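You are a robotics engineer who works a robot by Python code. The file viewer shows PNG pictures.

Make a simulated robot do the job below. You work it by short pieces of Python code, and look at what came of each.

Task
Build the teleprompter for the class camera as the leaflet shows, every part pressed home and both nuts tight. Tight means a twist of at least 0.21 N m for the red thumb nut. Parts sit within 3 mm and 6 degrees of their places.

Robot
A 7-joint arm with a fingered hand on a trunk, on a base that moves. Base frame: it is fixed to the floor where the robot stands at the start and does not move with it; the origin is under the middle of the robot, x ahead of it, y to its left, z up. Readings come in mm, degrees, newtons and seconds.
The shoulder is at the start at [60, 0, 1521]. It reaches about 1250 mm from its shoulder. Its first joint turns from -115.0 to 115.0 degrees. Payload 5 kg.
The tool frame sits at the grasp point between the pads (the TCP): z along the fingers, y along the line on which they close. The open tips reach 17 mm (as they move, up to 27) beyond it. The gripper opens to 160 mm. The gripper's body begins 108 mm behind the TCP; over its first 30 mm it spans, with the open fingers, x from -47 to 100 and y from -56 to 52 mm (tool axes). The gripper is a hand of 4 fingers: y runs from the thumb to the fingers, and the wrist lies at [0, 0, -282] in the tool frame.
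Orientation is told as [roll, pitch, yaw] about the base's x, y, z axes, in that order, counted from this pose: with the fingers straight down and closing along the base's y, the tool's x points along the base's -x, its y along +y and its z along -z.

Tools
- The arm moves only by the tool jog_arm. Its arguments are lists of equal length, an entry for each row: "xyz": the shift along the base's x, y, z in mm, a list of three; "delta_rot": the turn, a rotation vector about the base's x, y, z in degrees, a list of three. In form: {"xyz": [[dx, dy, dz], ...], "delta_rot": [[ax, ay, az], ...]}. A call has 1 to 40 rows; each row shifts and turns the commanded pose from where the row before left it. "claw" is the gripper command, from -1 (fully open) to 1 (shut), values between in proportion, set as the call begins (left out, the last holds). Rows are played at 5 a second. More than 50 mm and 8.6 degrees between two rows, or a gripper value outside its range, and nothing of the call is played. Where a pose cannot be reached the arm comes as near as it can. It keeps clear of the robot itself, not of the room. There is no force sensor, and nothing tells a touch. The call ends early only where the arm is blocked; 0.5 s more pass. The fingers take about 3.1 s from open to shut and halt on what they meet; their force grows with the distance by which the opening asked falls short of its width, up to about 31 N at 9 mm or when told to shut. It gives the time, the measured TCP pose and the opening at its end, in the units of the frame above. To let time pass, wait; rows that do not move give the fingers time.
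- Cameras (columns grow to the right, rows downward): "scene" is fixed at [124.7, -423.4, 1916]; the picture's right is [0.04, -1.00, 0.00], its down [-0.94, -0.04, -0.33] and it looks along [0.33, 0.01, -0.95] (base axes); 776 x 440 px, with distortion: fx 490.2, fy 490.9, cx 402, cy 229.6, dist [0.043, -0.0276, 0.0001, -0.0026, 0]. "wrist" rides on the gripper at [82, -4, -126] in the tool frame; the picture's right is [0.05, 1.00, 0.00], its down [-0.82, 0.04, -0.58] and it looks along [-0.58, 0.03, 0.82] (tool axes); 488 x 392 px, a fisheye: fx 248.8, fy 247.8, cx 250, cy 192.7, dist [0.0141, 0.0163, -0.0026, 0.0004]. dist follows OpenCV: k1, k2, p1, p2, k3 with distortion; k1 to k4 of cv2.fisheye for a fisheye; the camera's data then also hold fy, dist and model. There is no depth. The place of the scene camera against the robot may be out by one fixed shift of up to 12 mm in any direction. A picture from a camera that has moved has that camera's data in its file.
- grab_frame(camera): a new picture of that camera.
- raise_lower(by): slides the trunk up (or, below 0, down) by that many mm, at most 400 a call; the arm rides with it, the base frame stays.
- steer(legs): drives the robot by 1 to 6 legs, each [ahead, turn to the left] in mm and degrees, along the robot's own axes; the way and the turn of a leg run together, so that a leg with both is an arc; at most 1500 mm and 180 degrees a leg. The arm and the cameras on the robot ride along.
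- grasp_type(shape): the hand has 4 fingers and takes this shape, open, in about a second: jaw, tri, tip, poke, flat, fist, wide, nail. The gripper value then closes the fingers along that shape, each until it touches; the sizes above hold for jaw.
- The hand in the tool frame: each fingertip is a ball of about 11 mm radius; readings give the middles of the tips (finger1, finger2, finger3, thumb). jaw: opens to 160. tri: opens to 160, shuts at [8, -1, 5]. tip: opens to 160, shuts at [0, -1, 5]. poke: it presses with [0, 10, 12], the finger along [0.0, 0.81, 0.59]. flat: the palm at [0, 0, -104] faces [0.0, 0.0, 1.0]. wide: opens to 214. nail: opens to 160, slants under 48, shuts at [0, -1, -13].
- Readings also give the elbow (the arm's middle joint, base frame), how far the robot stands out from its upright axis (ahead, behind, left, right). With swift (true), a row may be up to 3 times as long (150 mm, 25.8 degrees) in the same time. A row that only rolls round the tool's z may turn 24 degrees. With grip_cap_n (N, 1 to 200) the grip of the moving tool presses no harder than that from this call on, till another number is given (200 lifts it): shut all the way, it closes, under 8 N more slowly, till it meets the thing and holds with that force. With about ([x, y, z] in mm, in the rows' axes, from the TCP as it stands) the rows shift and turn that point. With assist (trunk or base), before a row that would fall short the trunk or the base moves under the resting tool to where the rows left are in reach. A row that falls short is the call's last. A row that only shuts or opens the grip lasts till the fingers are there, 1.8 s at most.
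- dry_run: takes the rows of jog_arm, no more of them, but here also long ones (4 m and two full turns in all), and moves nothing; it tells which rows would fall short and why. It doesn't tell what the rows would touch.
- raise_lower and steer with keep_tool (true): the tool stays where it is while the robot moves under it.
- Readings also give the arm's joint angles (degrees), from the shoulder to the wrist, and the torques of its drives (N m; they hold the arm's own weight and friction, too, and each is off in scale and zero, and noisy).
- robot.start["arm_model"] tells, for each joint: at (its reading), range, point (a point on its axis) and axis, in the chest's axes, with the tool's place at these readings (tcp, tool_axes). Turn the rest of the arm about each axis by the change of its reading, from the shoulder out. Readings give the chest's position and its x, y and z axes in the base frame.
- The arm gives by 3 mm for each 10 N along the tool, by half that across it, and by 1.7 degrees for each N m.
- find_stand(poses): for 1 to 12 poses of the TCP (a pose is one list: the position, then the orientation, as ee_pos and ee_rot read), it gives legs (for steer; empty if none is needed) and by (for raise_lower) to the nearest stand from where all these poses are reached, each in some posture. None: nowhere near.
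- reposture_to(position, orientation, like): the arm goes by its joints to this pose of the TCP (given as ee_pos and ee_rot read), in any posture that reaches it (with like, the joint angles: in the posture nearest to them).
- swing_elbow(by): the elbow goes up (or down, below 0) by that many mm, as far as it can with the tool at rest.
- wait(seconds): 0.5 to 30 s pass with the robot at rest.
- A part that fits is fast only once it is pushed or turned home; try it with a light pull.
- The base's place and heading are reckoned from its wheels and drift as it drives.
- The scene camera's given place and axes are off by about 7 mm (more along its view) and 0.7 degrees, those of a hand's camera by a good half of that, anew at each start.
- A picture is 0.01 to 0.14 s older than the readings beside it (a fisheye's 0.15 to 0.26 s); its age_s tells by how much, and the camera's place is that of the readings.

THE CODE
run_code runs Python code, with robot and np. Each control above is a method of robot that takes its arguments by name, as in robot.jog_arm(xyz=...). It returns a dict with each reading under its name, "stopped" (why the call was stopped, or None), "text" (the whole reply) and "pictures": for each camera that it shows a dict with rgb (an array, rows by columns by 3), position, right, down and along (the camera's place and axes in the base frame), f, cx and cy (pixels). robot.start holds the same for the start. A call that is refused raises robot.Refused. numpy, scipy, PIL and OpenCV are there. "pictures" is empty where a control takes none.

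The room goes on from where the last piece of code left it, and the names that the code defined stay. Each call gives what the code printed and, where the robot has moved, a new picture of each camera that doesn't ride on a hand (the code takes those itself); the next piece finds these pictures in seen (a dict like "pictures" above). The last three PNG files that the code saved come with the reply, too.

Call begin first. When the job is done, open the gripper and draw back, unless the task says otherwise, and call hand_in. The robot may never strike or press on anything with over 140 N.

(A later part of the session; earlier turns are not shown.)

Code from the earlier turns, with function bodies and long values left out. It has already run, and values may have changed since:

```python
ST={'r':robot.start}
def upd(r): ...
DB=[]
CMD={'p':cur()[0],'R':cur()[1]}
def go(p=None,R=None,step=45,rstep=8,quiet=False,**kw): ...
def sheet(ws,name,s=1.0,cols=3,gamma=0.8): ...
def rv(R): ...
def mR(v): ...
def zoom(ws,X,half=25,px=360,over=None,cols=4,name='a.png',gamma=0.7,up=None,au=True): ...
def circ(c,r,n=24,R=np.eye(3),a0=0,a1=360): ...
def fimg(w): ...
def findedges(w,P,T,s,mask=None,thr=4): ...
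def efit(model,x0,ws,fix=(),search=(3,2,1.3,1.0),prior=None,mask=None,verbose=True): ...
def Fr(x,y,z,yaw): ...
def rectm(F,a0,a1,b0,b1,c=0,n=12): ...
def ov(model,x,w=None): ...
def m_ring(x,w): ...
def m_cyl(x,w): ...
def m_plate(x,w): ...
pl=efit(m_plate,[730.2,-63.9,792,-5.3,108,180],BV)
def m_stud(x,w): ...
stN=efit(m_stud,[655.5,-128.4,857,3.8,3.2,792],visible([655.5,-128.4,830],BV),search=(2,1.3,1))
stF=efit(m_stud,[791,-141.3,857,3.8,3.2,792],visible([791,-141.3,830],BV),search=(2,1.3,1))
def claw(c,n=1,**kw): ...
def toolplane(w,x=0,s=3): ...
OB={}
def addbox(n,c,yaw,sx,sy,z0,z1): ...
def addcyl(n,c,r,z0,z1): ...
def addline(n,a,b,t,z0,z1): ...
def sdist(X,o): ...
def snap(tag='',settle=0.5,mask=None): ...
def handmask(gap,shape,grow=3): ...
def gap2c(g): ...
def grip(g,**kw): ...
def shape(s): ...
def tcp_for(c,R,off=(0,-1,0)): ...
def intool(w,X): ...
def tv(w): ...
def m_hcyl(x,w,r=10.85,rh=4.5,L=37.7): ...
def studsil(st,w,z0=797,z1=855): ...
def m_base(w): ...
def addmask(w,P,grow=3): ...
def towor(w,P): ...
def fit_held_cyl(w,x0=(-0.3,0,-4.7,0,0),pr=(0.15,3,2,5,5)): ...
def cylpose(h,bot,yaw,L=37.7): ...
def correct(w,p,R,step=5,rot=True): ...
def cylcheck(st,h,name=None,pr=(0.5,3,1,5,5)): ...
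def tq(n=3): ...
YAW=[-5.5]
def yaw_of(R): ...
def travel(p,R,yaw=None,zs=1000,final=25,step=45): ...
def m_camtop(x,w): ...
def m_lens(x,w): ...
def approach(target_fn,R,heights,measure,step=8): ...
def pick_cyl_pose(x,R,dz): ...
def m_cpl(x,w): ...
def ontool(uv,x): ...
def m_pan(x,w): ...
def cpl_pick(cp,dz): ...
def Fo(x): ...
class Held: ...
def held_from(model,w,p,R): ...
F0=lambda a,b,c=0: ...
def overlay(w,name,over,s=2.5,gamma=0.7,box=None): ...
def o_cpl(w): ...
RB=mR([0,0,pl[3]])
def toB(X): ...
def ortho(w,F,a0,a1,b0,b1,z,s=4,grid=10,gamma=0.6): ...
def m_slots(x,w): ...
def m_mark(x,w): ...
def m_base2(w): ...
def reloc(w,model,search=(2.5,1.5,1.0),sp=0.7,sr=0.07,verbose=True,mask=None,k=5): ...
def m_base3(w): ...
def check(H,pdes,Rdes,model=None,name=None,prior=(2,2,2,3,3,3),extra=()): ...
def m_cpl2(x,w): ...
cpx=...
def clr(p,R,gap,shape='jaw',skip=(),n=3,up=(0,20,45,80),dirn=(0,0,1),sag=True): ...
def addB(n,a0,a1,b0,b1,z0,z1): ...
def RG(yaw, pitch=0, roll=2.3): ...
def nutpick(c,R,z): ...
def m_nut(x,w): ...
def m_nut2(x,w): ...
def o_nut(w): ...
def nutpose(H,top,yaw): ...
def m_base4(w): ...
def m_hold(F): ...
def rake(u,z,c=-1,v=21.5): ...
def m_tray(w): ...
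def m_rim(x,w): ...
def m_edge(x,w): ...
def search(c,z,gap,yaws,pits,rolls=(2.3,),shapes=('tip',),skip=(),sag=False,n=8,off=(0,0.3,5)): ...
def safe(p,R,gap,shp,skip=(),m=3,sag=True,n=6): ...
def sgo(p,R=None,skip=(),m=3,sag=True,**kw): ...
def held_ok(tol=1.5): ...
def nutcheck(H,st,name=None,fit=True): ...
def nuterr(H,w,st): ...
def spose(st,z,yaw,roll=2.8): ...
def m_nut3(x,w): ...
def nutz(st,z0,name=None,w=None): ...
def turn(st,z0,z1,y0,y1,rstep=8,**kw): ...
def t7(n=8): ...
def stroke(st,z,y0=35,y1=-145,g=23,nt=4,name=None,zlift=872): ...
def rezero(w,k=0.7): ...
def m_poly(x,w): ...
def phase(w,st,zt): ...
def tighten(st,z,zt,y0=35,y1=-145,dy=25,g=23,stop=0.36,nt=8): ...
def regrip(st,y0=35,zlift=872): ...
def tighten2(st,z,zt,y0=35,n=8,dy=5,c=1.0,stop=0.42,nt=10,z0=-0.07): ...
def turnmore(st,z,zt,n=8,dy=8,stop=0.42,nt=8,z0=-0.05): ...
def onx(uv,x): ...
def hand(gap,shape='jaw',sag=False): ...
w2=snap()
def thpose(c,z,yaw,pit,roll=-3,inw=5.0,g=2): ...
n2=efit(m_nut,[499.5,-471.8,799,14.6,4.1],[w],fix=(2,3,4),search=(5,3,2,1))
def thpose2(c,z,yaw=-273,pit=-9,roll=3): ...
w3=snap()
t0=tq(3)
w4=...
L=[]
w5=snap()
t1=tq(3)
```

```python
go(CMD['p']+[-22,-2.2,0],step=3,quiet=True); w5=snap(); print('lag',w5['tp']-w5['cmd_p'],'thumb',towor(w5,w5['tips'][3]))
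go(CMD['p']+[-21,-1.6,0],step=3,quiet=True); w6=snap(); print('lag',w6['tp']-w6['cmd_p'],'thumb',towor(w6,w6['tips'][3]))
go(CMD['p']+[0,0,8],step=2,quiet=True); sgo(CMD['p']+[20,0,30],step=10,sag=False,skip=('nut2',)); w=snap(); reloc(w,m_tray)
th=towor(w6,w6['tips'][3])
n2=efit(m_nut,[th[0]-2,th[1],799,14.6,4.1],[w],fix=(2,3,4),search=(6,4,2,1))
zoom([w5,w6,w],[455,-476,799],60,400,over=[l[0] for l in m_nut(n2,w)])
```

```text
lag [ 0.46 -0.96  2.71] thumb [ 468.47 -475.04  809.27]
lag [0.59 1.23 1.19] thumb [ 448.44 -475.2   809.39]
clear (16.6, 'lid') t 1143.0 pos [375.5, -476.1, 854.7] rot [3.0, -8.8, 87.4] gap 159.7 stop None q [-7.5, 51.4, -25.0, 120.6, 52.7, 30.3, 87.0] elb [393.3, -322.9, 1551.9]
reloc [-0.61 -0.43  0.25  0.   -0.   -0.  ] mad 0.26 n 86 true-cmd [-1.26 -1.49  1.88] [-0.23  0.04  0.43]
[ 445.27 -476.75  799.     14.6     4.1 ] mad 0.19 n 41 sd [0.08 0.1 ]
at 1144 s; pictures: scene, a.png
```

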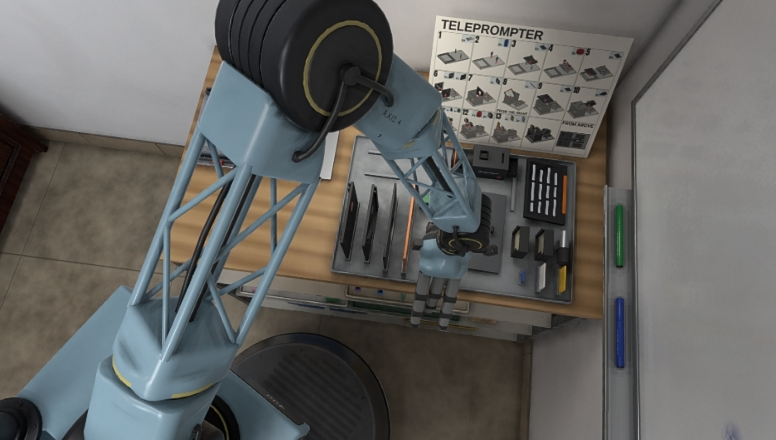

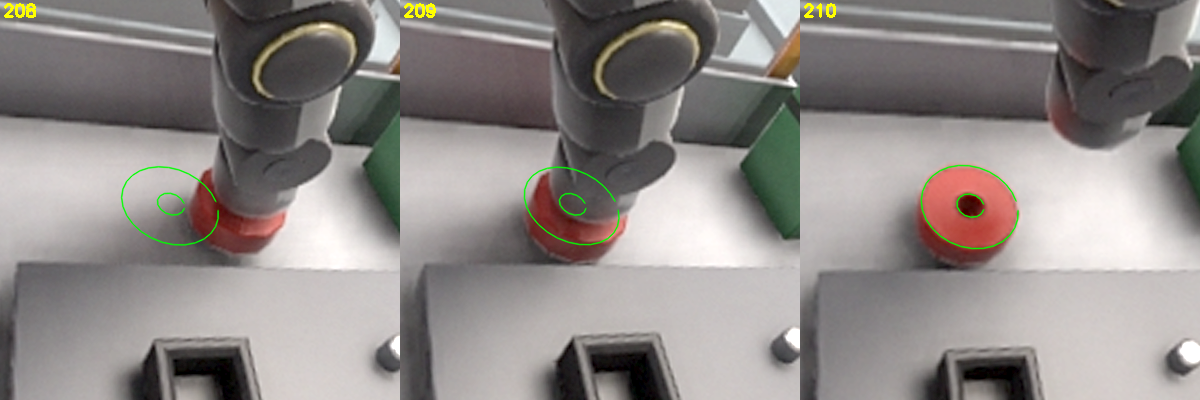

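```python
addcyl('nut2',n2[:2],14.6,785,799)
for d in DB:
    if d.get('shape')=='tip' and 'gap' in d and 20<d['gap']<30: print(d['id'],d['gap'],d['tips'][0],d['tips'][1],d['tips'][3],'z %.0f'%d['tp'][2])
def m_cyl(x,w): return [circ(x[:3],x[3],16)]
zoom([w2,w3,w5,w],[375,-490,800],45,400,cols=4,over=[circ([369,-504,812],11)[0],circ([382,-497,800],3.5)[0],circ([383,-459,800],3.5)[0]])
```

```text
47 28.8 [ 30.1 123.7 -13.6] [-0.5 25.   6.3] [  0.2 -27.8   4.1] z 875
48 28.8 [ 30.1 123.7 -13.6] [-0.5 25.   6.3] [  0.2 -27.8   4.1] z 846
49 28.8 [ 30.1 123.7 -13.6] [-0.5 25.   6.3] [  0.2 -27.8   4.1] z 817
77 25.4 [ 29.3 108.   -3.4] [-0.5 22.   5.5] [ -0.6 -25.2   4.4] z 826
78 25.8 [ 30.1 105.9  -1.2] [-0.3 21.5  5.8] [ -0.6 -25.2   4.4] z 866
79 25.8 [ 30.1 105.9  -1.2] [-0.3 21.5  5.8] [ -0.6 -25.2   4.4] z 866
80 21.2 [ 29.9 124.4 -14.5] [-0.5 22.3  5.8] [  0.1 -24.4   4.8] z 903
81 21.2 [ 29.9 124.4 -14.5] [-0.5 22.3  5.8] [  0.1 -24.4   4.8] z 882
82 21.2 [ 29.9 124.4 -14.5] [-0.5 22.3  5.8] [  0.1 -24.4   4.8] z 881
114 25.9 [29.3 96.1  3.8] [-0.4 20.1  6. ] [ -0.4 -25.5   4.6] z 805
115 25.2 [ 29.4 108.3  -2.4] [-0.2 19.9  5.7] [  0.1 -27.3   4.2] z 830
116 24.5 [ 29.6 108.9  -2.5] [-0.4 20.9  5.8] [  0.5 -25.7   4.3] z 900
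117 24.7 [ 29.6 108.9  -2.5] [-0.4 20.9  5.8] [  0.5 -25.7   4.3] z 894
118 24.7 [ 29.6 108.9  -2.5] [-0.4 20.9  5.8] [  0.5 -25.7   4.3] z 884
119 24.7 [ 29.6 108.9  -2.5] [-0.4 20.9  5.8] [  0.5 -25.7   4.3] z 882
120 24.7 [ 29.6 108.9  -2.5] [-0.4 20.9  5.8] [  0.5 -25.7   4.3] z 882
121 24.7 [ 29.6 108.9  -2.5] [-0.4 20.9  5.8] [  0.5 -25.7   4.3] z 883
122 24.4 [ 30.1 110.1  -4.1] [-0.4 20.9  5.8] [  0.5 -25.7   4.3] z 883
123 24.3 [ 30.1 110.1  -4.1] [-0.4 20.9  5.8] [  0.5 -25.7   4.3] z 882
124 24.5 [ 30.1 110.1  -4.1] [-0.4 20.9  5.8] [  0.5 -25.7   4.3] z 880
125 23.1 [ 30.1 110.1  -4.1] [-0.2 17.4  4.3] [  0.6 -24.2   2.7] z 878
126 22.6 [ 30.1 124.6 -14.8] [ 0.1 20.4  5.4] [  0.1 -23.6   4.2] z 877
127 22.6 [ 30.1 124.6 -14.8] [ 0.1 20.4  5.4] [  0.1 -23.6   4.2] z 877
130 27.5 [29.8 99.5  2.7] [-0.3 22.2  4.5] [ -0.1 -24.9   4.6] z 862
131 26.9 [29.7 95.   4.2] [-0.3 22.2  4.5] [  0.1 -24.2   4.3] z 862
134 23.9 [30.6 94.5  3.5] [ 0.2 22.1  6.2] [  0.  -24.3   3.9] z 863
136 25.1 [30.  94.7  4.1] [-0.2 22.9  6.3] [  0.  -24.1   3.5] z 862
138 24.5 [ 29.7 108.6  -0.5] [-0.3 21.6  5.8] [  0.7 -25.8   4.3] z 863
140 25.2 [29.7 97.8  3.8] [ 0.2 22.1  6.4] [ -0.2 -25.1   3.1] z 862
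142 25.3 [30.4 94.8  3.7] [ 0.1 22.1  5.5] [ -0.2 -24.    3.2] z 861
144 24.3 [ 29.3 102.    1.6] [ 0.3 22.   6.2] [  0.5 -24.9   3.8] z 863
146 23.8 [30.6 93.3  5.1] [ 0.  20.5  6.6] [  0.4 -25.3   4. ] z 861
147 23.7 [ 30.  104.9   0.2] [-0.4 22.2  7.4] [ -0.6 -25.2   4.4] z 862
148 24.2 [ 29.6 104.5  -0.6] [ 0.1 22.2  6.6] [ -0.6 -25.2   4.4] z 861
149 24.2 [ 30.  103.9   0.2] [ 0.1 22.2  6.6] [ -0.6 -25.2   4.4] z 861
150 24.2 [ 29.7 103.5  -0.4] [-0.1 23.6  6.1] [  0.9 -24.    4.8] z 862
151 24.2 [ 30.5 105.7  -1.6] [-0.4 22.3  5.7] [  0.5 -24.8   4. ] z 862
152 25.1 [ 30.  105.1  -0.3] [ 0.3 22.7  6.3] [ -0.5 -25.9   4.4] z 861
153 24.4 [29.9 99.   2.8] [ 0.2 22.   5.8] [  0.8 -24.9   4.5] z 862
154 24.4 [29.9 99.   2.8] [ 0.2 22.   5.8] [  0.8 -24.9   4.5] z 862
156 26.3 [30.1 99.   2.8] [-0.3 20.   5.3] [ -0.1 -25.7   3.7] z 861
157 26.5 [30.1 99.   2.8] [-0.3 20.   5.3] [ -0.3 -24.9   2.8] z 862
158 25.7 [30.1 99.   2.8] [ 0.6 21.3  4.7] [ -0.2 -24.3   3.3] z 862
159 25.7 [30.1 99.   2.8] [ 0.1 21.5  5.8] [ -0.2 -24.3   3.3] z 863
160 26.0 [30.1 99.   2.8] [ 0.1 20.4  4.8] [ -0.2 -24.3   3.3] z 863
161 26.0 [ 29.7 106.   -0.5] [-0.4 20.7  4.9] [ -0.2 -24.3   3.3] z 863
162 26.1 [ 30.  106.7  -2.1] [-0.4 20.7  4.9] [ -0.2 -24.3   3.3] z 862
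163 25.7 [ 29.9 108.8  -2.5] [-0.4 20.7  4.9] [ -0.2 -24.3   3.3] z 864
164 25.6 [ 29.9 109.6  -4. ] [ 0.1 22.3  5.9] [ -0.2 -24.3   3.3] z 863
165 25.9 [ 29.7 111.1  -4.2] [-0.2 20.9  4.6] [  0.3 -24.3   3.5] z 863
166 26.0 [ 29.7 111.1  -4.2] [-0.2 20.9  4.6] [ -0.3 -25.1   3.8] z 863
167 26.2 [ 30.2 111.3  -5.2] [-0.2 20.9  4.6] [ -0.3 -25.1   3.8] z 863
168 26.1 [ 30.2 111.3  -5.2] [-0.2 20.9  4.6] [  0.1 -24.9   3.2] z 863
169 26.0 [ 30.2 111.3  -5.2] [-0.2 20.9  4.6] [  0.1 -24.9   3.2] z 864
171 24.4 [30.3 94.5  5. ] [-0.4 21.1  4.9] [  0.6 -22.6   3.4] z 860
172 24.4 [30.3 94.5  5. ] [-0.4 21.1  4.9] [  0.6 -22.6   3.4] z 861
173 24.4 [30.3 94.5  5. ] [-0.4 21.1  4.9] [  0.6 -22.6   3.4] z 861
174 24.4 [30.3 94.5  5. ] [-0.4 21.1  4.9] [  0.6 -22.6   3.4] z 861
175 24.5 [30.3 94.5  5. ] [-0.4 21.1  4.9] [  0.6 -22.6   3.4] z 860
176 24.5 [30.3 94.5  5. ] [-0.4 21.1  4.9] [  0.6 -22.6   3.4] z 861
177 24.4 [30.3 94.5  5. ] [-0.4 21.1  4.9] [  0.6 -22.6   3.4] z 860
178 24.9 [30.3 94.5  5. ] [-0.4 21.1  4.9] [  0.6 -22.6   3.4] z 861
179 24.6 [30.3 94.5  5. ] [-0.4 21.1  4.9] [  0.6 -22.6   3.4] z 861
180 24.6 [30.3 94.5  5. ] [-0.4 21.1  4.9] [  0.6 -22.6   3.4] z 861
181 24.6 [30.3 94.5  5. ] [-0.4 21.1  4.9] [  0.6 -22.6   3.4] z 861
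182 24.6 [30.3 94.5  5. ] [-0.4 21.1  4.9] [  0.6 -22.6   3.4] z 861
183 24.7 [30.3 94.5  5. ] [-0.4 21.1  4.9] [  0.6 -22.6   3.4] z 861
184 24.7 [30.3 94.5  5. ] [-0.4 21.1  4.9] [  0.6 -22.6   3.4] z 861
185 20.3 [30.7 96.1  4. ] [ 0.5 15.2  3.6] [ -0.8 -16.3   1.1] z 867
at 1144 s; pictures: a.png
```

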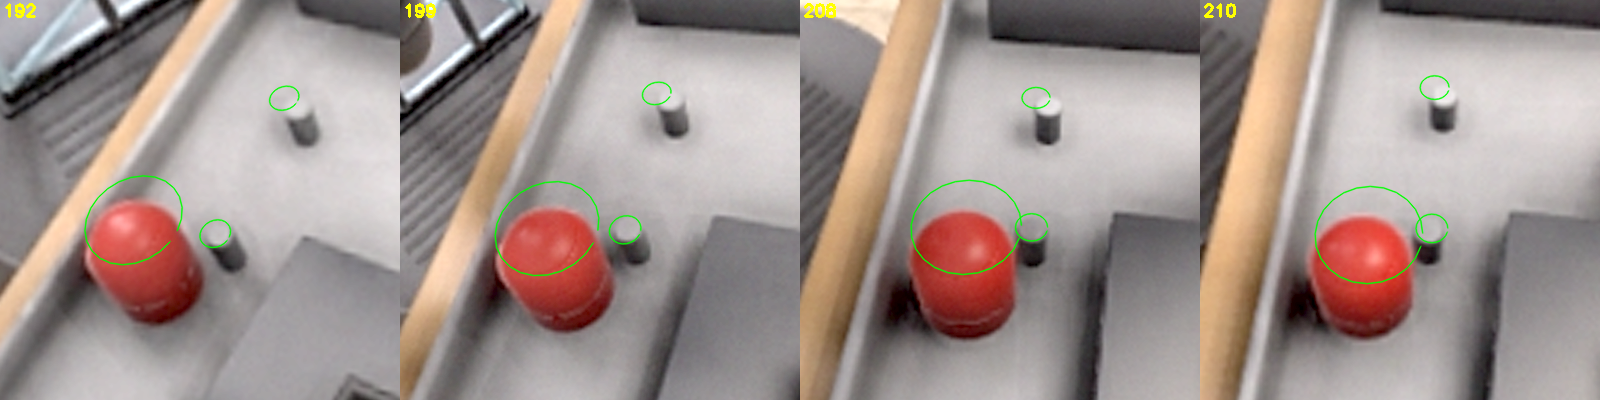

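```python
addcyl('peg2',(385,-461),3.5,785,800)
R=RG(-275,-4,2.5); print(clr(nutpick(n2,R,800),R,38,'tip',skip=('nut2','table'),n=4,sag=False,up=(0,20,50,100)),clr(nutpick(n2,R,800),R,26,'tip',skip=('nut2','table'),n=4,sag=True,up=(0,20,50,100)))
claw(gap2c(38),2); upd(robot.wait(seconds=1.2))
sgo(nutpick(n2,R,845),R,step=15,sag=False); YAW[0]=-275; w=snap(); reloc(w,m_tray); rezero(w)
n2=efit(m_nut,n2,[w],fix=(2,3,4))
sgo(nutpick(n2,R,812),R,step=8,sag=False,skip=('nut2',)); w=snap(); reloc(w,m_tray); n2=efit(m_nut,n2,[w],fix=(2,3,4))
print('mid',towor(w,[0,0.3,5]),'nut',n2[:3],'thumb',towor(w,w['tips'][3]),'fing',towor(w,w['tips'][1]))
overlay(w,'a.png',[l[0] for l in m_tray(w)+m_nut(n2,w)])
```

```text
[(7.6, 'lid'), (9.5, 'glass'), (13.8, 'peg2'), (18.2, 'battery')] [(-4.0, 'rim2'), (-3.5, 'cap'), (7.9, 'lid'), (9.5, 'glass')]
clear (12.8, 'glass') t 1149.5 pos [445.7, -477.2, 851.2] rot [2.5, -4.0, 85.6] gap 37.5 stop None q [-15.0, 53.3, -26.8, 115.8, 53.1, 29.5, 96.6] elb [427.5, -279.9, 1537.9]
reloc [-0.35  0.1  -0.07 -0.    0.    0.  ] mad 0.18 n 62 true-cmd [-0.52  0.86  1.06] [-0.03 -0.    0.56]
[ 445.16 -476.04  799.     14.6     4.1 ] mad 0.20 n 42 sd [0.1 0.1]
clear (10.4, 'glass') t 1151.4 pos [447.7, -477.8, 819.5] rot [2.5, -4.0, 85.6] gap 37.5 stop None q [-13.3, 56.7, -24.6, 114.2, 55.9, 27.4, 94.3] elb [439.6, -295.0, 1516.5]
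reloc [ 0.01 -0.    0.02 -0.   -0.    0.  ] mad 0.06 n 23 true-cmd [ 0.84 -0.43  2.68] [0.05 0.01 0.52]
[ 445.3  -474.95  799.     14.6     4.1 ] mad 0.21 n 42 sd [0.07 0.08]
mid [ 446.   -476.48  814.68] nut [ 445.3  -474.95  799.  ] thumb [ 477.6  -478.67  813.51] fing [ 416.3  -474.27  813.47]
at 1152 s; pictures: scene, a.png
```

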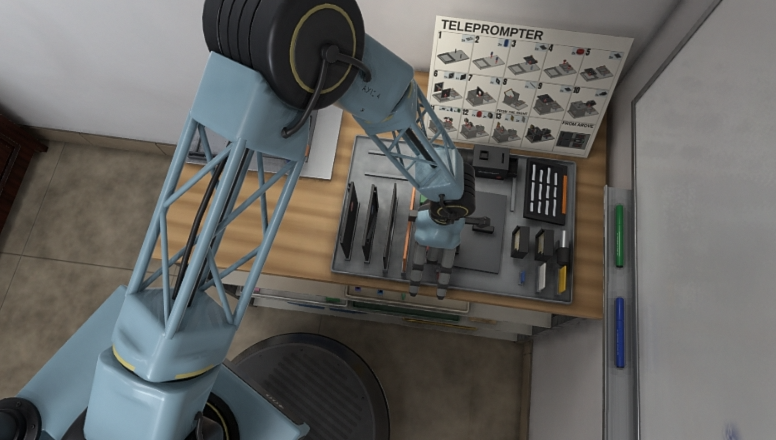

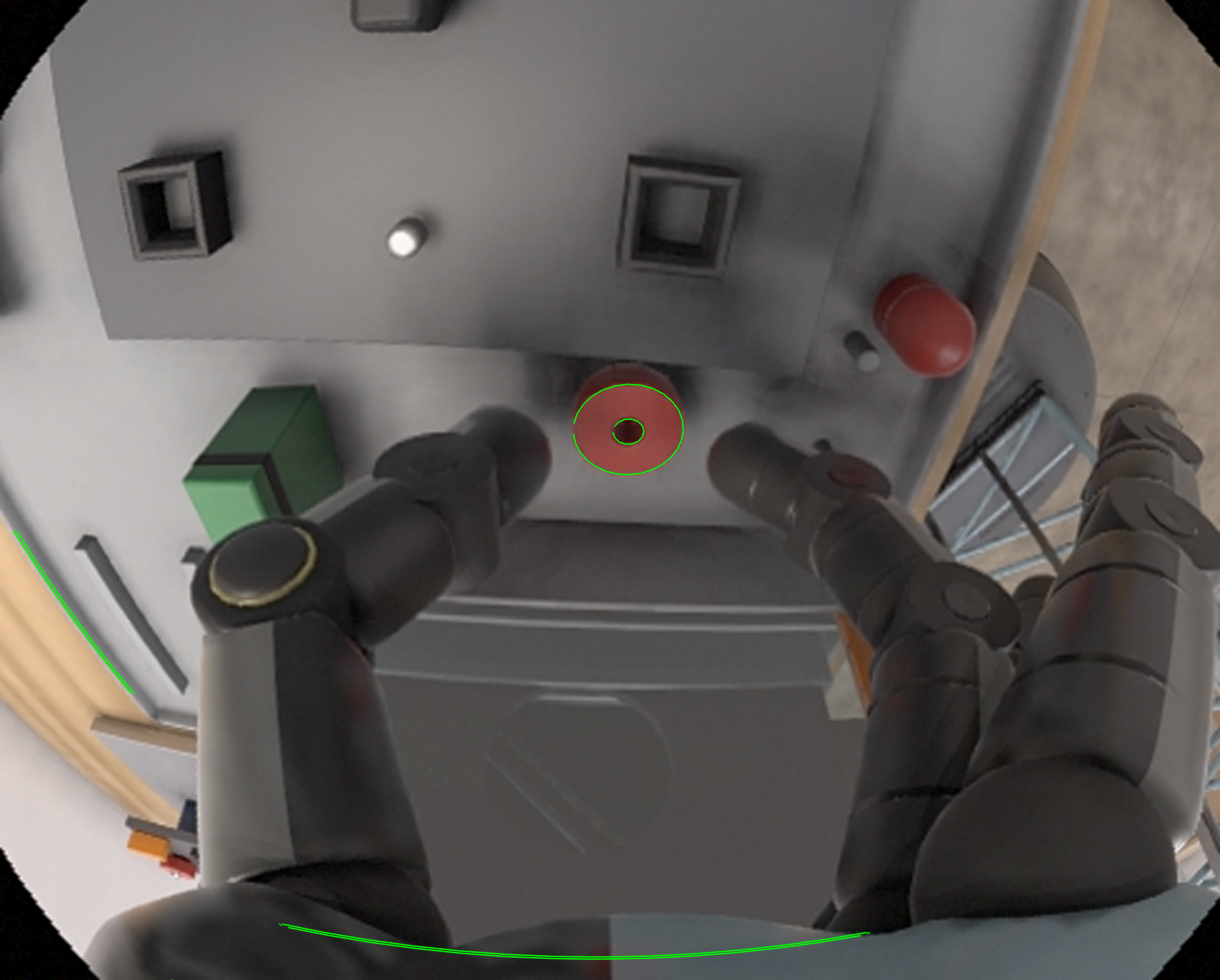

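```python
def nut_in_tool(w,x0):
    x=efit(m_nut,[*x0[:3],14.55,4.05],[w],fix=(3,4),verbose=False); return x,intool(w,x[:3])
print(nut_in_tool(w,n2)); t0=tq(3)
go(CMD['p']+[-0.7,0.3,-9],step=3,quiet=True); w=snap(); print(nut_in_tool(w,n2),w['tp']-w['cmd_p'],tq(3)-t0)
go(CMD['p']+[0,0,-4],step=2,quiet=True); w=snap(); print(nut_in_tool(w,n2),w['tp']-w['cmd_p'],tq(3)-t0,w['tips'].ravel())
zoom([w],n2[:3],45,600)
```

```text
(array([ 445.34, -475.94,  800.41,   14.55,    4.05]), array([ 0.52,  0.37, 19.29]))
(array([ 446.07, -475.62,  799.01,   14.55,    4.05]), array([ 0.68, -0.21,  9.85])) [1.34 0.47 0.92] [ 0.71 -1.24  0.65 -0.78 -0.18  0.05 -0.09]
(array([ 446.18, -476.33,  799.19,   14.55,    4.05]), array([ 0.1 , -0.84,  6.53])) [ 0.65 -0.52  1.77] [-0.04 -1.05  0.46  0.08 -0.06  0.05 -0.07] [ 29.6 125.1 -14.4   0.2  30.    7.5 -29.2 123.6 -15.3  -0.2 -31.4   4.8]
at 1159 s; pictures: scene, a.png
```

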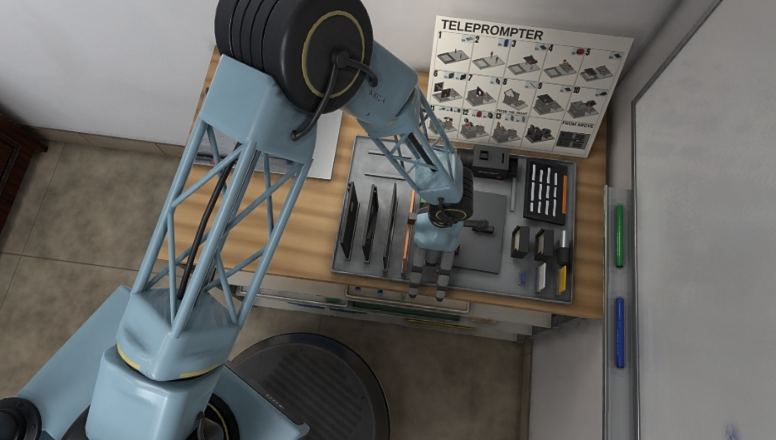

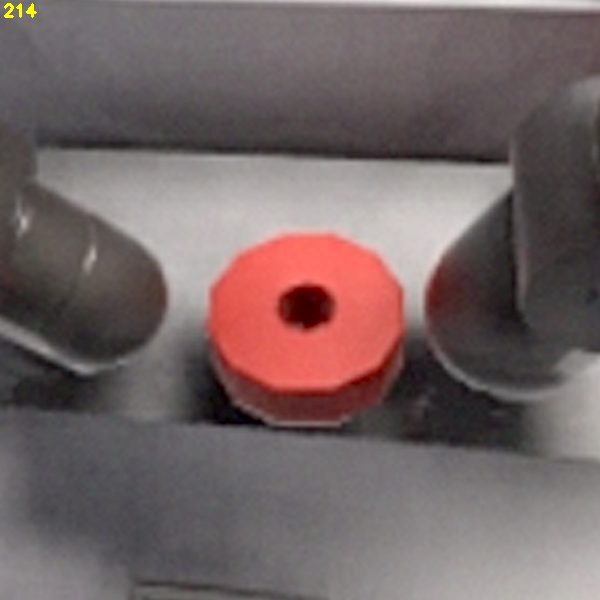

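```python
go(CMD['p']+[0.4,0,-2.2],step=2,quiet=True); w=snap(); print(nut_in_tool(w,n2),w['tp']-w['cmd_p'],tq(3)-t0,w['tips'].ravel())
claw(gap2c(22),2,grip_cap_n=5); upd(robot.wait(seconds=1.0)); wa=snap(); print(nut_in_tool(wa,n2),wa['gap'],wa['tips'].ravel())
go(CMD['p']+[0,0,10],step=4,quiet=True); wb=snap()
H=held_from(o_nut,wa,nut_in_tool(wa,n2)[0][:3],np.eye(3))
def nfit(H,w):
    mk=w['mask']; w['mask']=handmask(w['gap'],w['shape'],0); H.fit(w,prior=(0.6,0.8,0.8,3,3,0.01),search=(2.5,1.5,1),verbose=False); w['mask']=mk
    print('t',ST['r']['time'],'gap',w['gap'],'H.p',H.p,'axis',np.degrees(H.world(w)[1][:2,2]),w['tips'][[0,1,3]].ravel())
nfit(H,wb); upd(robot.wait(seconds=5)); wc=snap(); nfit(H,wc)
zoom([wa,wb,wc],towor(wb,[0,0,9]),35,400,cols=3)
```

```text
(array([ 445.9 , -476.43,  798.37,   14.55,    4.05]), array([-0.12, -0.14,  6.27])) [ 0.62 -0.86  2.85] [-0.78  1.95  0.8   0.12  0.25 -0.11 -0.02] [ 29.6 125.1 -14.4   0.2  30.    7.5 -29.2 123.6 -15.3  -0.2 -31.4   4.8]
(array([ 449.18, -476.86,  798.8 ,   14.55,    4.05]), array([ 0.03, -2.85,  5.85])) 25.3 [ 30.  101.1   1.7   0.2  19.    6.1 -30.2 100.1   1.8  -0.7 -27.5   4.3]
t 1167.0 gap 24.9 H.p [ 1.44 -2.25  3.71] axis [1.64 2.68] [ 29.8 100.7   1.5  -0.2  19.3   6.2   0.4 -28.1   3.8]
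t 1172.5 gap 24.8 H.p [ 1.53 -2.26  3.54] axis [1.77 2.79] [ 29.8 100.7   1.5  -0.2  19.3   6.2   0.4 -28.1   3.8]
at 1173 s; pictures: scene, a.png
```

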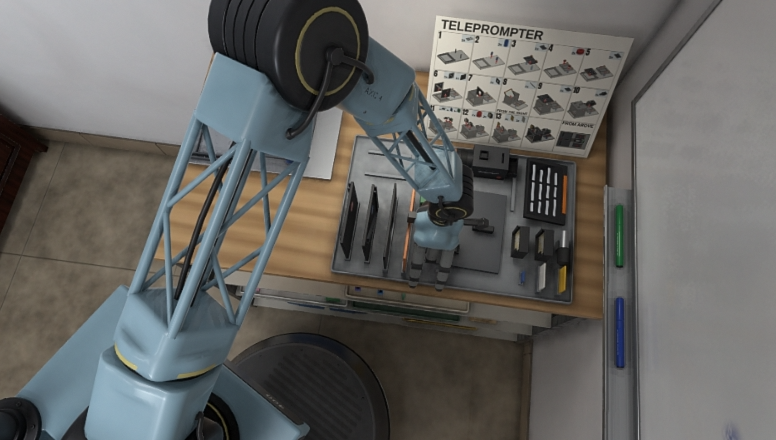

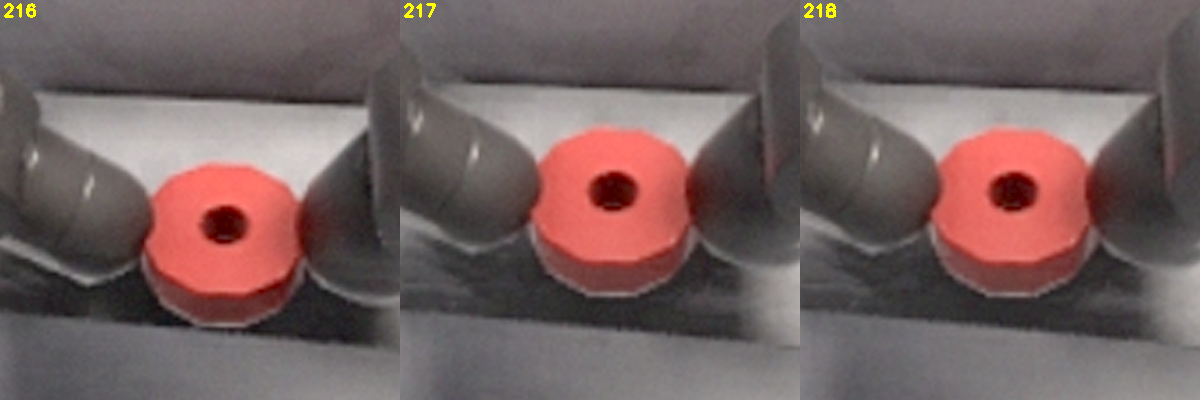

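```python
def pathclr(W,gap,shp,skip=(),sag=True,n=8,p0=None,R0_=None):
    p0=CMD['p'] if p0 is None else p0; Ra=CMD['R'] if R0_ is None else R0_; out=[]
    for p,R in W:
        d=rv(R@Ra.T); out.append(min(clr(p0+(np.array(p)-p0)*t,mR(d*t)@Ra,gap,shp,skip=skip,n=1,up=(0,),sag=sag)[0] for t in np.linspace(0,1,n+1)[1:])); p0,Ra=np.array(p,float),R
    return out
addcyl('nutF',stF[:2],14.7,841,855); OB.pop('nut2',None)
Rc=CMD['R']; c=CMD['p']
W=[(c+[0,-4,25],Rc),([452,-490,875],Rc),([610,-510,895],Rc),([650,-470,900],RG(-225,-4,2.5)),([660,-330,900],RG(-215,-4,2.5)),([660,-160,900],RG(-235,-4,2.5)),([655,-128,890],RG(-240,-4,2.5))]
print(pathclr(W,25,'tip'))
for y in range(95,-290,-20): print(y,clr(*spose(stN,855.3,y),25,'tip',skip=('stN','cplate','spN'),n=1,up=(0,),sag=True),clr(*spose(stN,855.3,y),38,'tip',skip=('stN','cplate','spN'),n=1,up=(0,),sag=False))
overlay(wc,'a.png',[circ([368,-505,801],10.5)[0]],s=2)
```

```text
[(-0.2, 'cap'), (16.0, 'glass'), (23.2, 'glass'), (29.9, 'glass'), (2.5, 'glass'), (-5.1, 'redrail'), (21.9, 'stN')]
95 [(2.5, 'pocket')] [(-2.4, 'pocket')]
75 [(2.4, 'pocket')] [(-2.5, 'pocket')]
55 [(4.9, 'pocket')] [(0.0, 'pocket')]
35 [(9.1, 'tabN')] [(5.5, 'tabN')]
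15 [(4.1, 'tabN')] [(-0.8, 'tabN')]
-5 [(2.4, 'tabN')] [(-2.5, 'tabN')]
-25 [(3.9, 'tabN')] [(-1.0, 'tabN')]
-45 [(5.6, 'pocket')] [(7.0, 'tabN')]
-65 [(2.9, 'pocket')] [(3.3, 'pocket')]
-85 [(2.9, 'pocket')] [(0.7, 'pocket')]
-105 [(2.9, 'pocket')] [(0.6, 'pocket')]
-125 [(2.9, 'pocket')] [(3.1, 'pocket')]
-145 [(4.9, 'pocket')] [(7.4, 'tabN')]
-165 [(6.0, 'tabN')] [(1.5, 'tabN')]
-185 [(4.4, 'tabN')] [(0.1, 'tabN')]
-205 [(5.9, 'tabN')] [(1.4, 'tabN')]
-225 [(10.2, 'pocket')] [(6.3, 'pocket')]
-245 [(5.1, 'pocket')] [(0.2, 'pocket')]
-265 [(2.5, 'pocket')] [(-2.4, 'pocket')]
-285 [(2.4, 'pocket')] [(-2.5, 'pocket')]
at 1173 s; pictures: a.png
```

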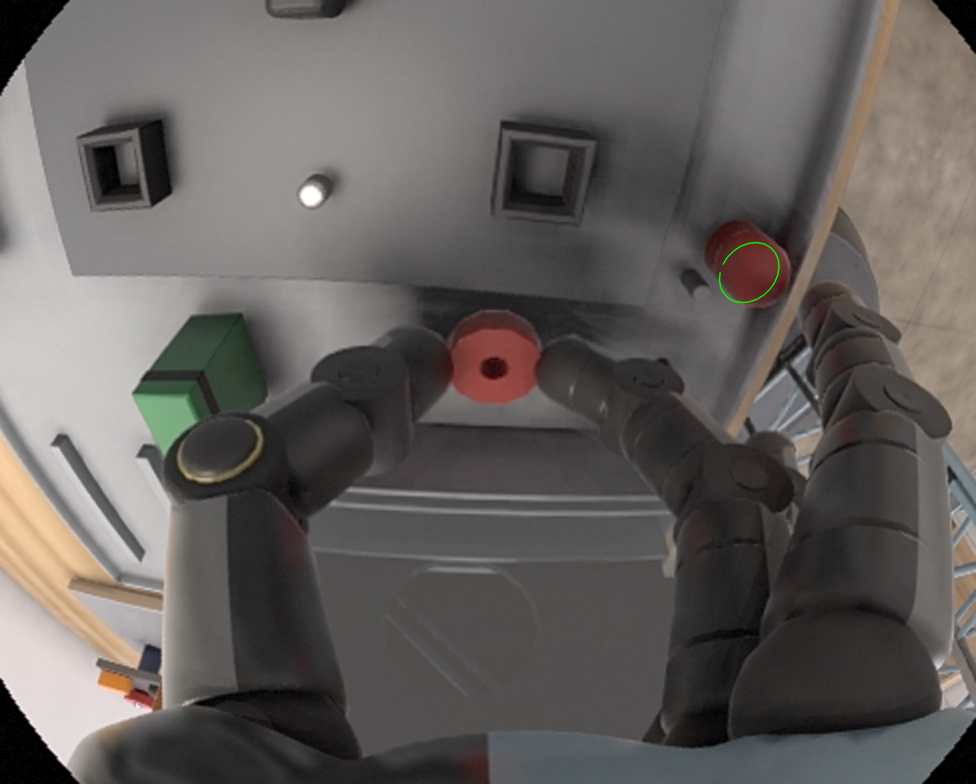

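```python
pS,RS=nutpose(H,[stN[0],stN[1],stN[2]+14+14],-225)
W=[(c+[0,0,25],Rc),([452,-490,875],Rc),([610,-510,895],Rc),([655,-470,900],RG(-215,-4,2.5)),([675,-330,900],RG(-200,-4,2.5)),([675,-170,900],RG(-205,-4,2.5)),(pS,RS)]
cl=pathclr(W,25,'tip'); print(cl); assert min(x[0] for x in cl[1:])>12
for i,(p,R) in enumerate(W):
    r=go(p,R,step=8 if i==0 else 22,rstep=6,quiet=True); assert r['finger_gap']>23.3,r['finger_gap']
YAW[0]=-225
w=nutcheck(H,stN,'a.png')
```

```text
[(-0.0, 'cap'), (12.5, 'glass'), (23.2, 'glass'), (31.7, 'glass'), (41.0, 'camera'), (28.1, 'tabN'), (20.6, 'stN')]
[-1.6  -0.36  2.32 -1.   -1.87  0.  ] mad 0.19 n 51 sd [0.35 0.09 0.6  0.92 0.63 0.01]
reloc [ 0.63  0.33  0.37  0.   -0.    0.01] mad 0.19 n 88 true-cmd [ 1.58 -0.11  0.51] [0.06 0.01 0.73]
nut bottom - stud top [-0.05  1.61 12.4 ] tilt [ 2.04 -0.65] top z 883.7 H.p [-0.07 -2.61  5.86] gap 24.7
at 1185 s; pictures: scene, a.png
```

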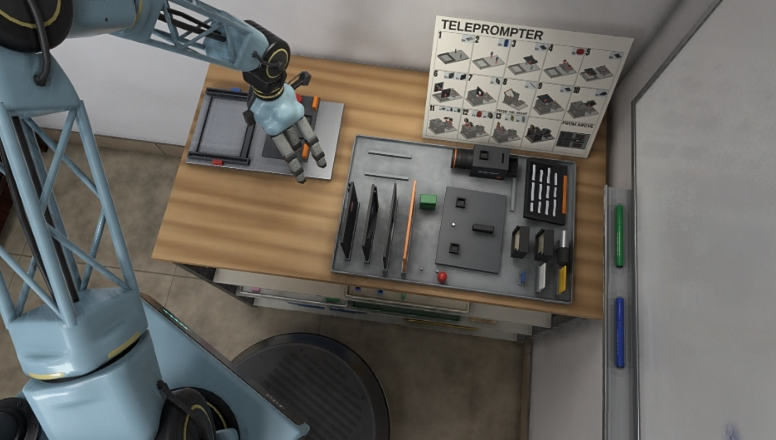

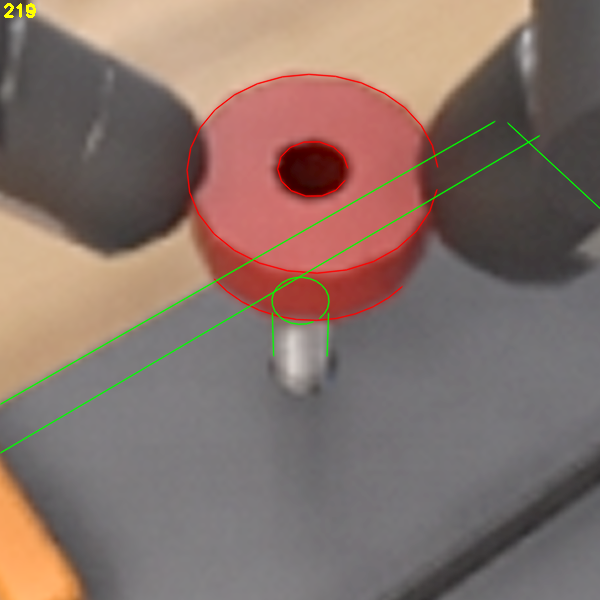

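```python
p,R=nutpose(H,[stN[0],stN[1],stN[2]+14+6],-225); correct(w,p,R,step=3); w=nutcheck(H,stN)
p,R=nutpose(H,[stN[0],stN[1],stN[2]+14+2.5],-225); correct(w,p,R,step=2); w=nutcheck(H,stN,'a.png')
```

```text
[-0.02 -0.04  0.07 -0.07 -0.19  0.  ] mad 0.13 n 51 sd [0.18 0.09 0.31 0.78 0.46 0.01]
reloc [ 0.61 -0.4   0.14 -0.   -0.    0.  ] mad 0.14 n 75 true-cmd [ 2.02 -0.6   1.4 ] [ 0.24 -0.37  0.63]
nut bottom - stud top [ 0.55 -0.36  6.85] tilt [-0.21 -0.29] top z 878.1 H.p [-0.09 -2.65  5.92] gap 24.7
[-0.04 -0.03  0.13  0.   -0.34  0.  ] mad 0.18 n 51 sd [0.2  0.09 0.34 0.88 0.51 0.01]
reloc [ 0.41 -0.41 -0.09  0.   -0.    0.  ] mad 0.18 n 73 true-cmd [ 1.63 -0.79  1.32] [-0.09  0.02  0.47]
nut bottom - stud top [-0.59 -0.19  2.27] tilt [0.61 0.09] top z 873.6 H.p [-0.12 -2.68  6.05] gap 24.7
at 1187 s; pictures: scene, a.png
```

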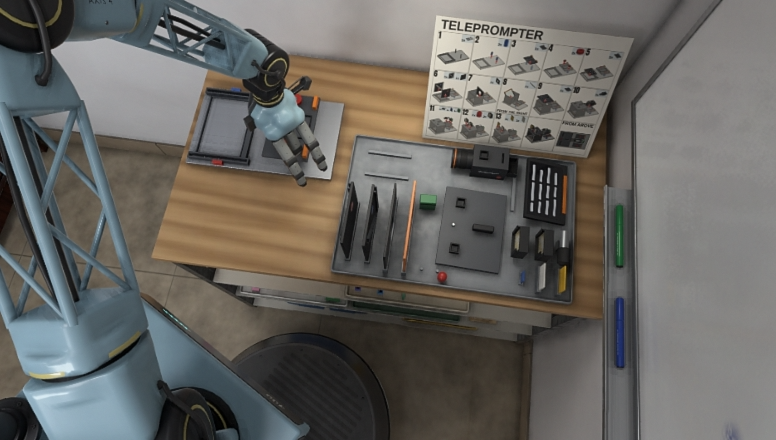

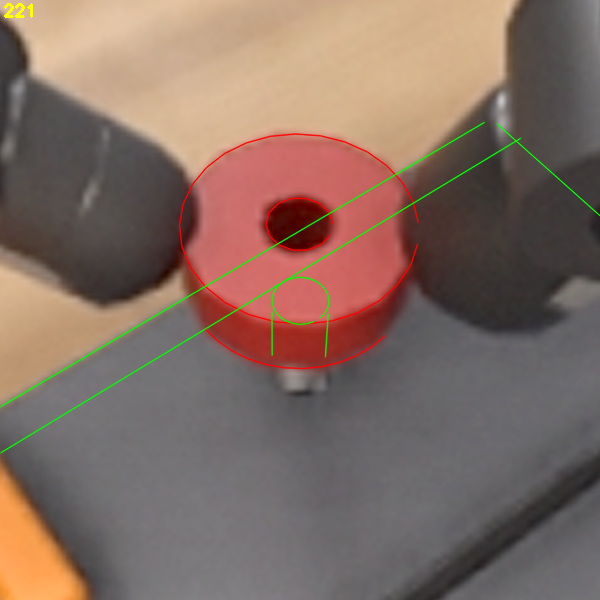

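```python
go(CMD['p']+[0.4,0.1,-4.5],step=1.5,quiet=True); w=nutcheck(H,stN); L=[w]
ax=H.world(w)[1][:2,2]
if np.degrees(np.abs(ax).max())<3:
    go(CMD['p']+[0,0,-4],step=1.5,quiet=True); w=nutcheck(H,stN); L.append(w)
zoom(L,stN[:3],40,500,cols=2)
```

```text
[-0.07  0.08  0.17 -0.39  0.58  0.  ] mad 0.17 n 51 sd [0.2  0.09 0.35 0.88 0.52 0.01]
reloc [ 0.22 -0.04 -0.05  0.   -0.    0.  ] mad 0.19 n 74 true-cmd [ 1.29 -0.03  1.17] [-0.07 -0.04  0.44]
nut bottom - stud top [-0.58  0.51 -2.54] tilt [0.42 0.75] top z 868.7 H.p [-0.19 -2.6   6.22] gap 24.7
[ 0.11  0.06  0.13  0.19  3.89 -0.  ] mad 0.14 n 51 sd [0.2  0.1  0.33 0.85 0.47 0.01]
reloc [ 0.69  0.68  0.29  0.   -0.    0.  ] mad 0.17 n 68 true-cmd [0.77 0.23 1.13] [-0.09 -0.    0.5 ]
nut bottom - stud top [-0.39  0.01 -6.68] tilt [-2.42  3.39] top z 864.6 H.p [-0.08 -2.55  6.35] gap 24.6
at 1190 s; pictures: scene, a.png
```

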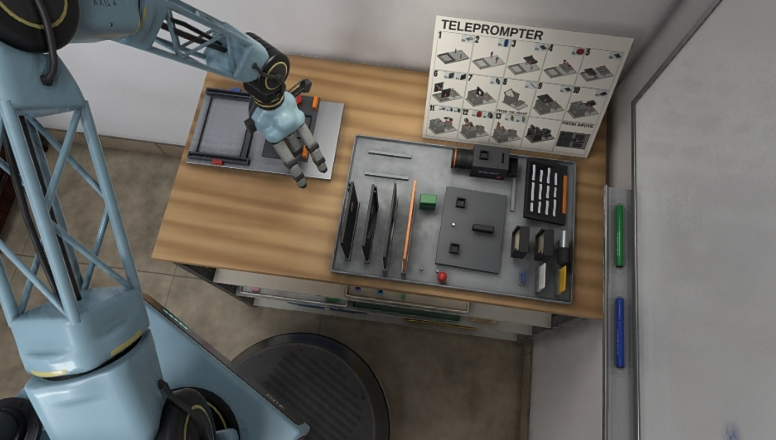

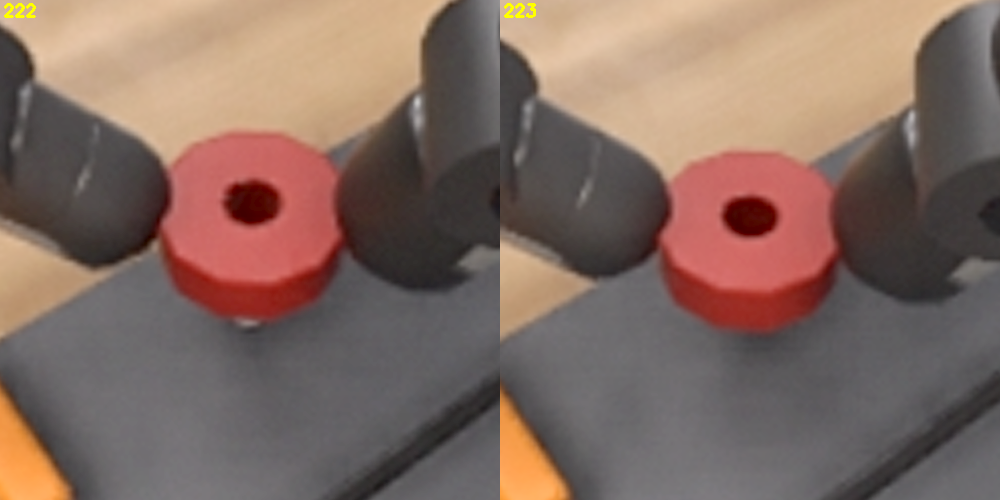

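```python
go(CMD['p']+[0.8,-0.7,-3],step=1.5,quiet=True); w=nutcheck(H,stN); L=[w]
claw(gap2c(38),2); upd(robot.wait(seconds=0.8)); w=snap(); rezero(w)
go(*spose(stN,875,-225),step=4,quiet=True); z_,w=nutz(stN,860.5); L.append(w)
zoom(L,stN[:3],40,500,cols=2)
```

```text
[-0.1  -0.03  0.   -0.2  -4.59  0.  ] mad 0.17 n 50 sd [0.19 0.1  0.31 0.97 0.56 0.01]
reloc [ 1.05 -0.    0.56  0.   -0.    0.  ] mad 0.17 n 65 true-cmd [ 0.86 -0.16  0.96] [-0.05  0.02  0.47]
nut bottom - stud top [-0.38 -0.22 -9.88] tilt [0.98 0.25] top z 861.4 H.p [-0.17 -2.57  6.35] gap 24.2
nut top 859.62 r 14.54 true-cmd [ 1.9  -0.52  1.38]
at 1197 s; pictures: scene, a.png
```

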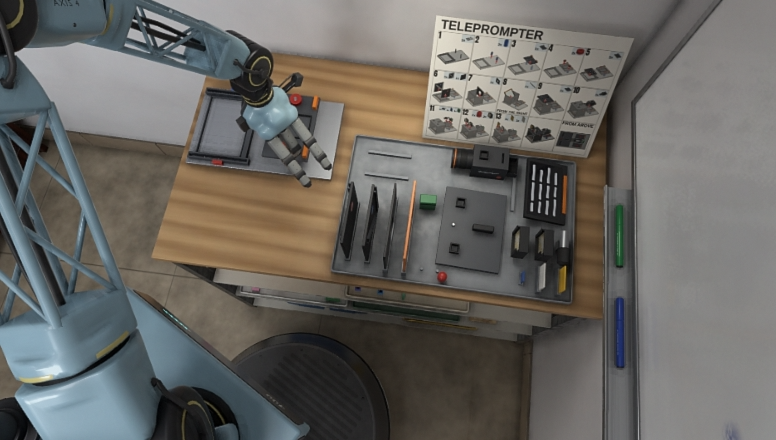

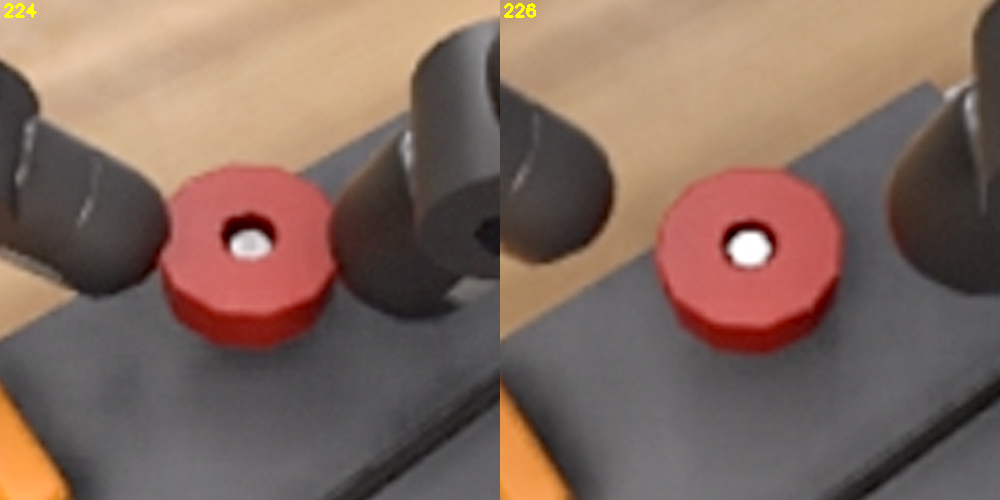

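```python
rezero(w); claw(gap2c(38),1,grip_cap_n=200)
turn(stN,875,872,-225,-45,8); w=snap(); reloc(w,m_base4); rezero(w)
for k,z in enumerate((857.3,857.0,856.5)):
    stroke(stN,z,-45,-225); z_,w=nutz(stN,z_-0.6,'a.png'); rezero(w,0.5)
```

```text
reloc [ 0.39 -0.19  0.25  0.   -0.   -0.  ] mad 0.20 n 121 true-cmd [-0.07 -0.86  0.11] [0.11 0.13 0.68]
gap 24.6 23.8 t7 0.04+-0.04 true-cmd [ 0.35 -0.9   0.12] tips [ -0.5  22.    5.5  -0.4 -25.1   3.8]
nut top 859.59 r 14.35 true-cmd [-0.74  1.52  1.21]
gap 25.0 24.3 t7 -0.16+-0.04 true-cmd [-0.32  0.45  0.39] tips [ -0.1  21.8   5.9   0.8 -24.9   3.4]
nut top 858.70 r 14.25 true-cmd [ 0.37 -1.41  0.77]
gap 24.1 24.3 t7 0.07+-0.03 true-cmd [-0.58  0.4   0.37] tips [ -0.5  21.9   6.8  -0.1 -25.5   4. ]
nut top 858.02 r 14.25 true-cmd [ 0.27 -0.69  0.61]
at 1267 s; pictures: scene, a.png
```

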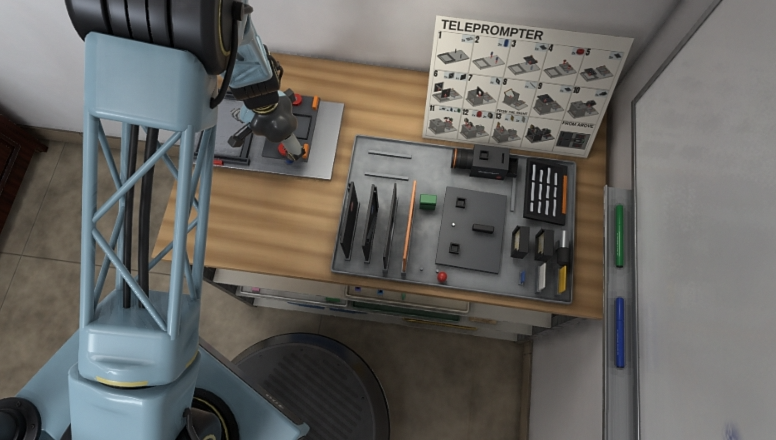

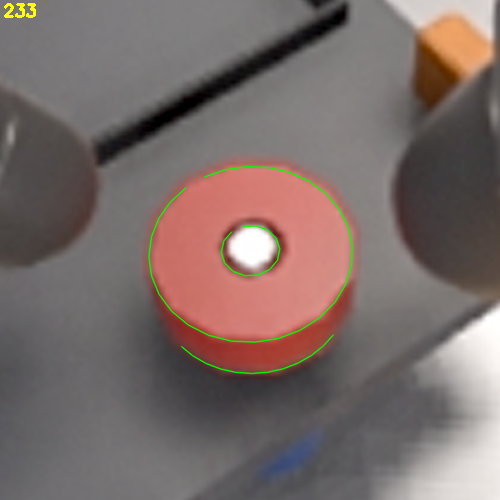

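```python
for k,z in enumerate((856.2,855.9,855.7,855.7)):
    wB=stroke(stN,z,-45,-225,nt=6); z_,w=nutz(stN,z_-0.6,'a.png'); rezero(w,0.5)
```

```text
gap 25.4 25.4 t7 -0.02+-0.05 true-cmd [ 0.16  1.34 -0.19] tips [  0.5  22.2   6.2   0.  -24.3   4.2]
nut top 857.66 r 14.35 true-cmd [ 0.02 -0.46  1.09]
gap 25.4 25.2 t7 -0.07+-0.05 true-cmd [0.52 0.42 0.02] tips [ -0.4  21.8   6.    0.2 -24.1   2.8]
nut top 856.86 r 14.25 true-cmd [0.3  0.78 1.32]
gap 24.7 25.0 t7 -0.13+-0.05 true-cmd [0.35 0.75 0.03] tips [  0.4  21.4   6.9   0.2 -25.1   4. ]
nut top 856.52 r 14.25 true-cmd [ 0.09 -1.49  0.72]
gap 25.0 25.3 t7 -0.14+-0.05 true-cmd [-1.16  3.88  1.08] tips [  0.2  21.6   5.4   0.6 -24.9   3.7]
nut top 852.17 r 14.86 true-cmd [ 0.24  1.28 -0.06]
at 1356 s; pictures: scene, a.png
```

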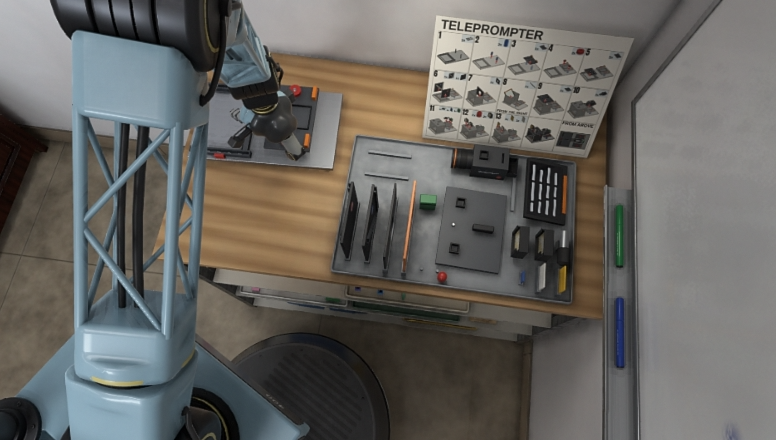

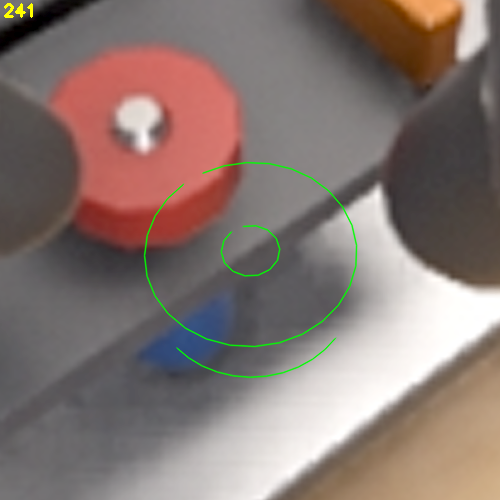

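```python
go(CMD['p']+[0,0,90],step=15,quiet=True); wo=snap()
sheet([DB[238],DB[240],DB[241],wo],'a.png',s=1.5,cols=2)
print(DB[238]['id'],DB[240]['tips'],DB[238]['tips'])
print(pl,cpx,RB)
```

```text
238 [[ 31.2 123.8 -13.6]
 [  0.2  21.6   5.4]
 [-30.7 124.8 -14.7]
 [  0.6 -24.9   3.7]] [[ 29.9 102.8   1.2]
 [  0.4  21.4   6.9]
 [-30.1 103.1  -0.1]
 [  0.2 -25.1   4. ]]
[730.14 -63.27 794.65  -5.5  107.27 179.08] [ 723.73 -135.27  840.81    0.04   -0.08  -95.62] [[ 1.   0.1  0. ]
 [-0.1  1.  -0. ]
 [-0.   0.   1. ]]
at 1358 s; pictures: scene, a.png
```

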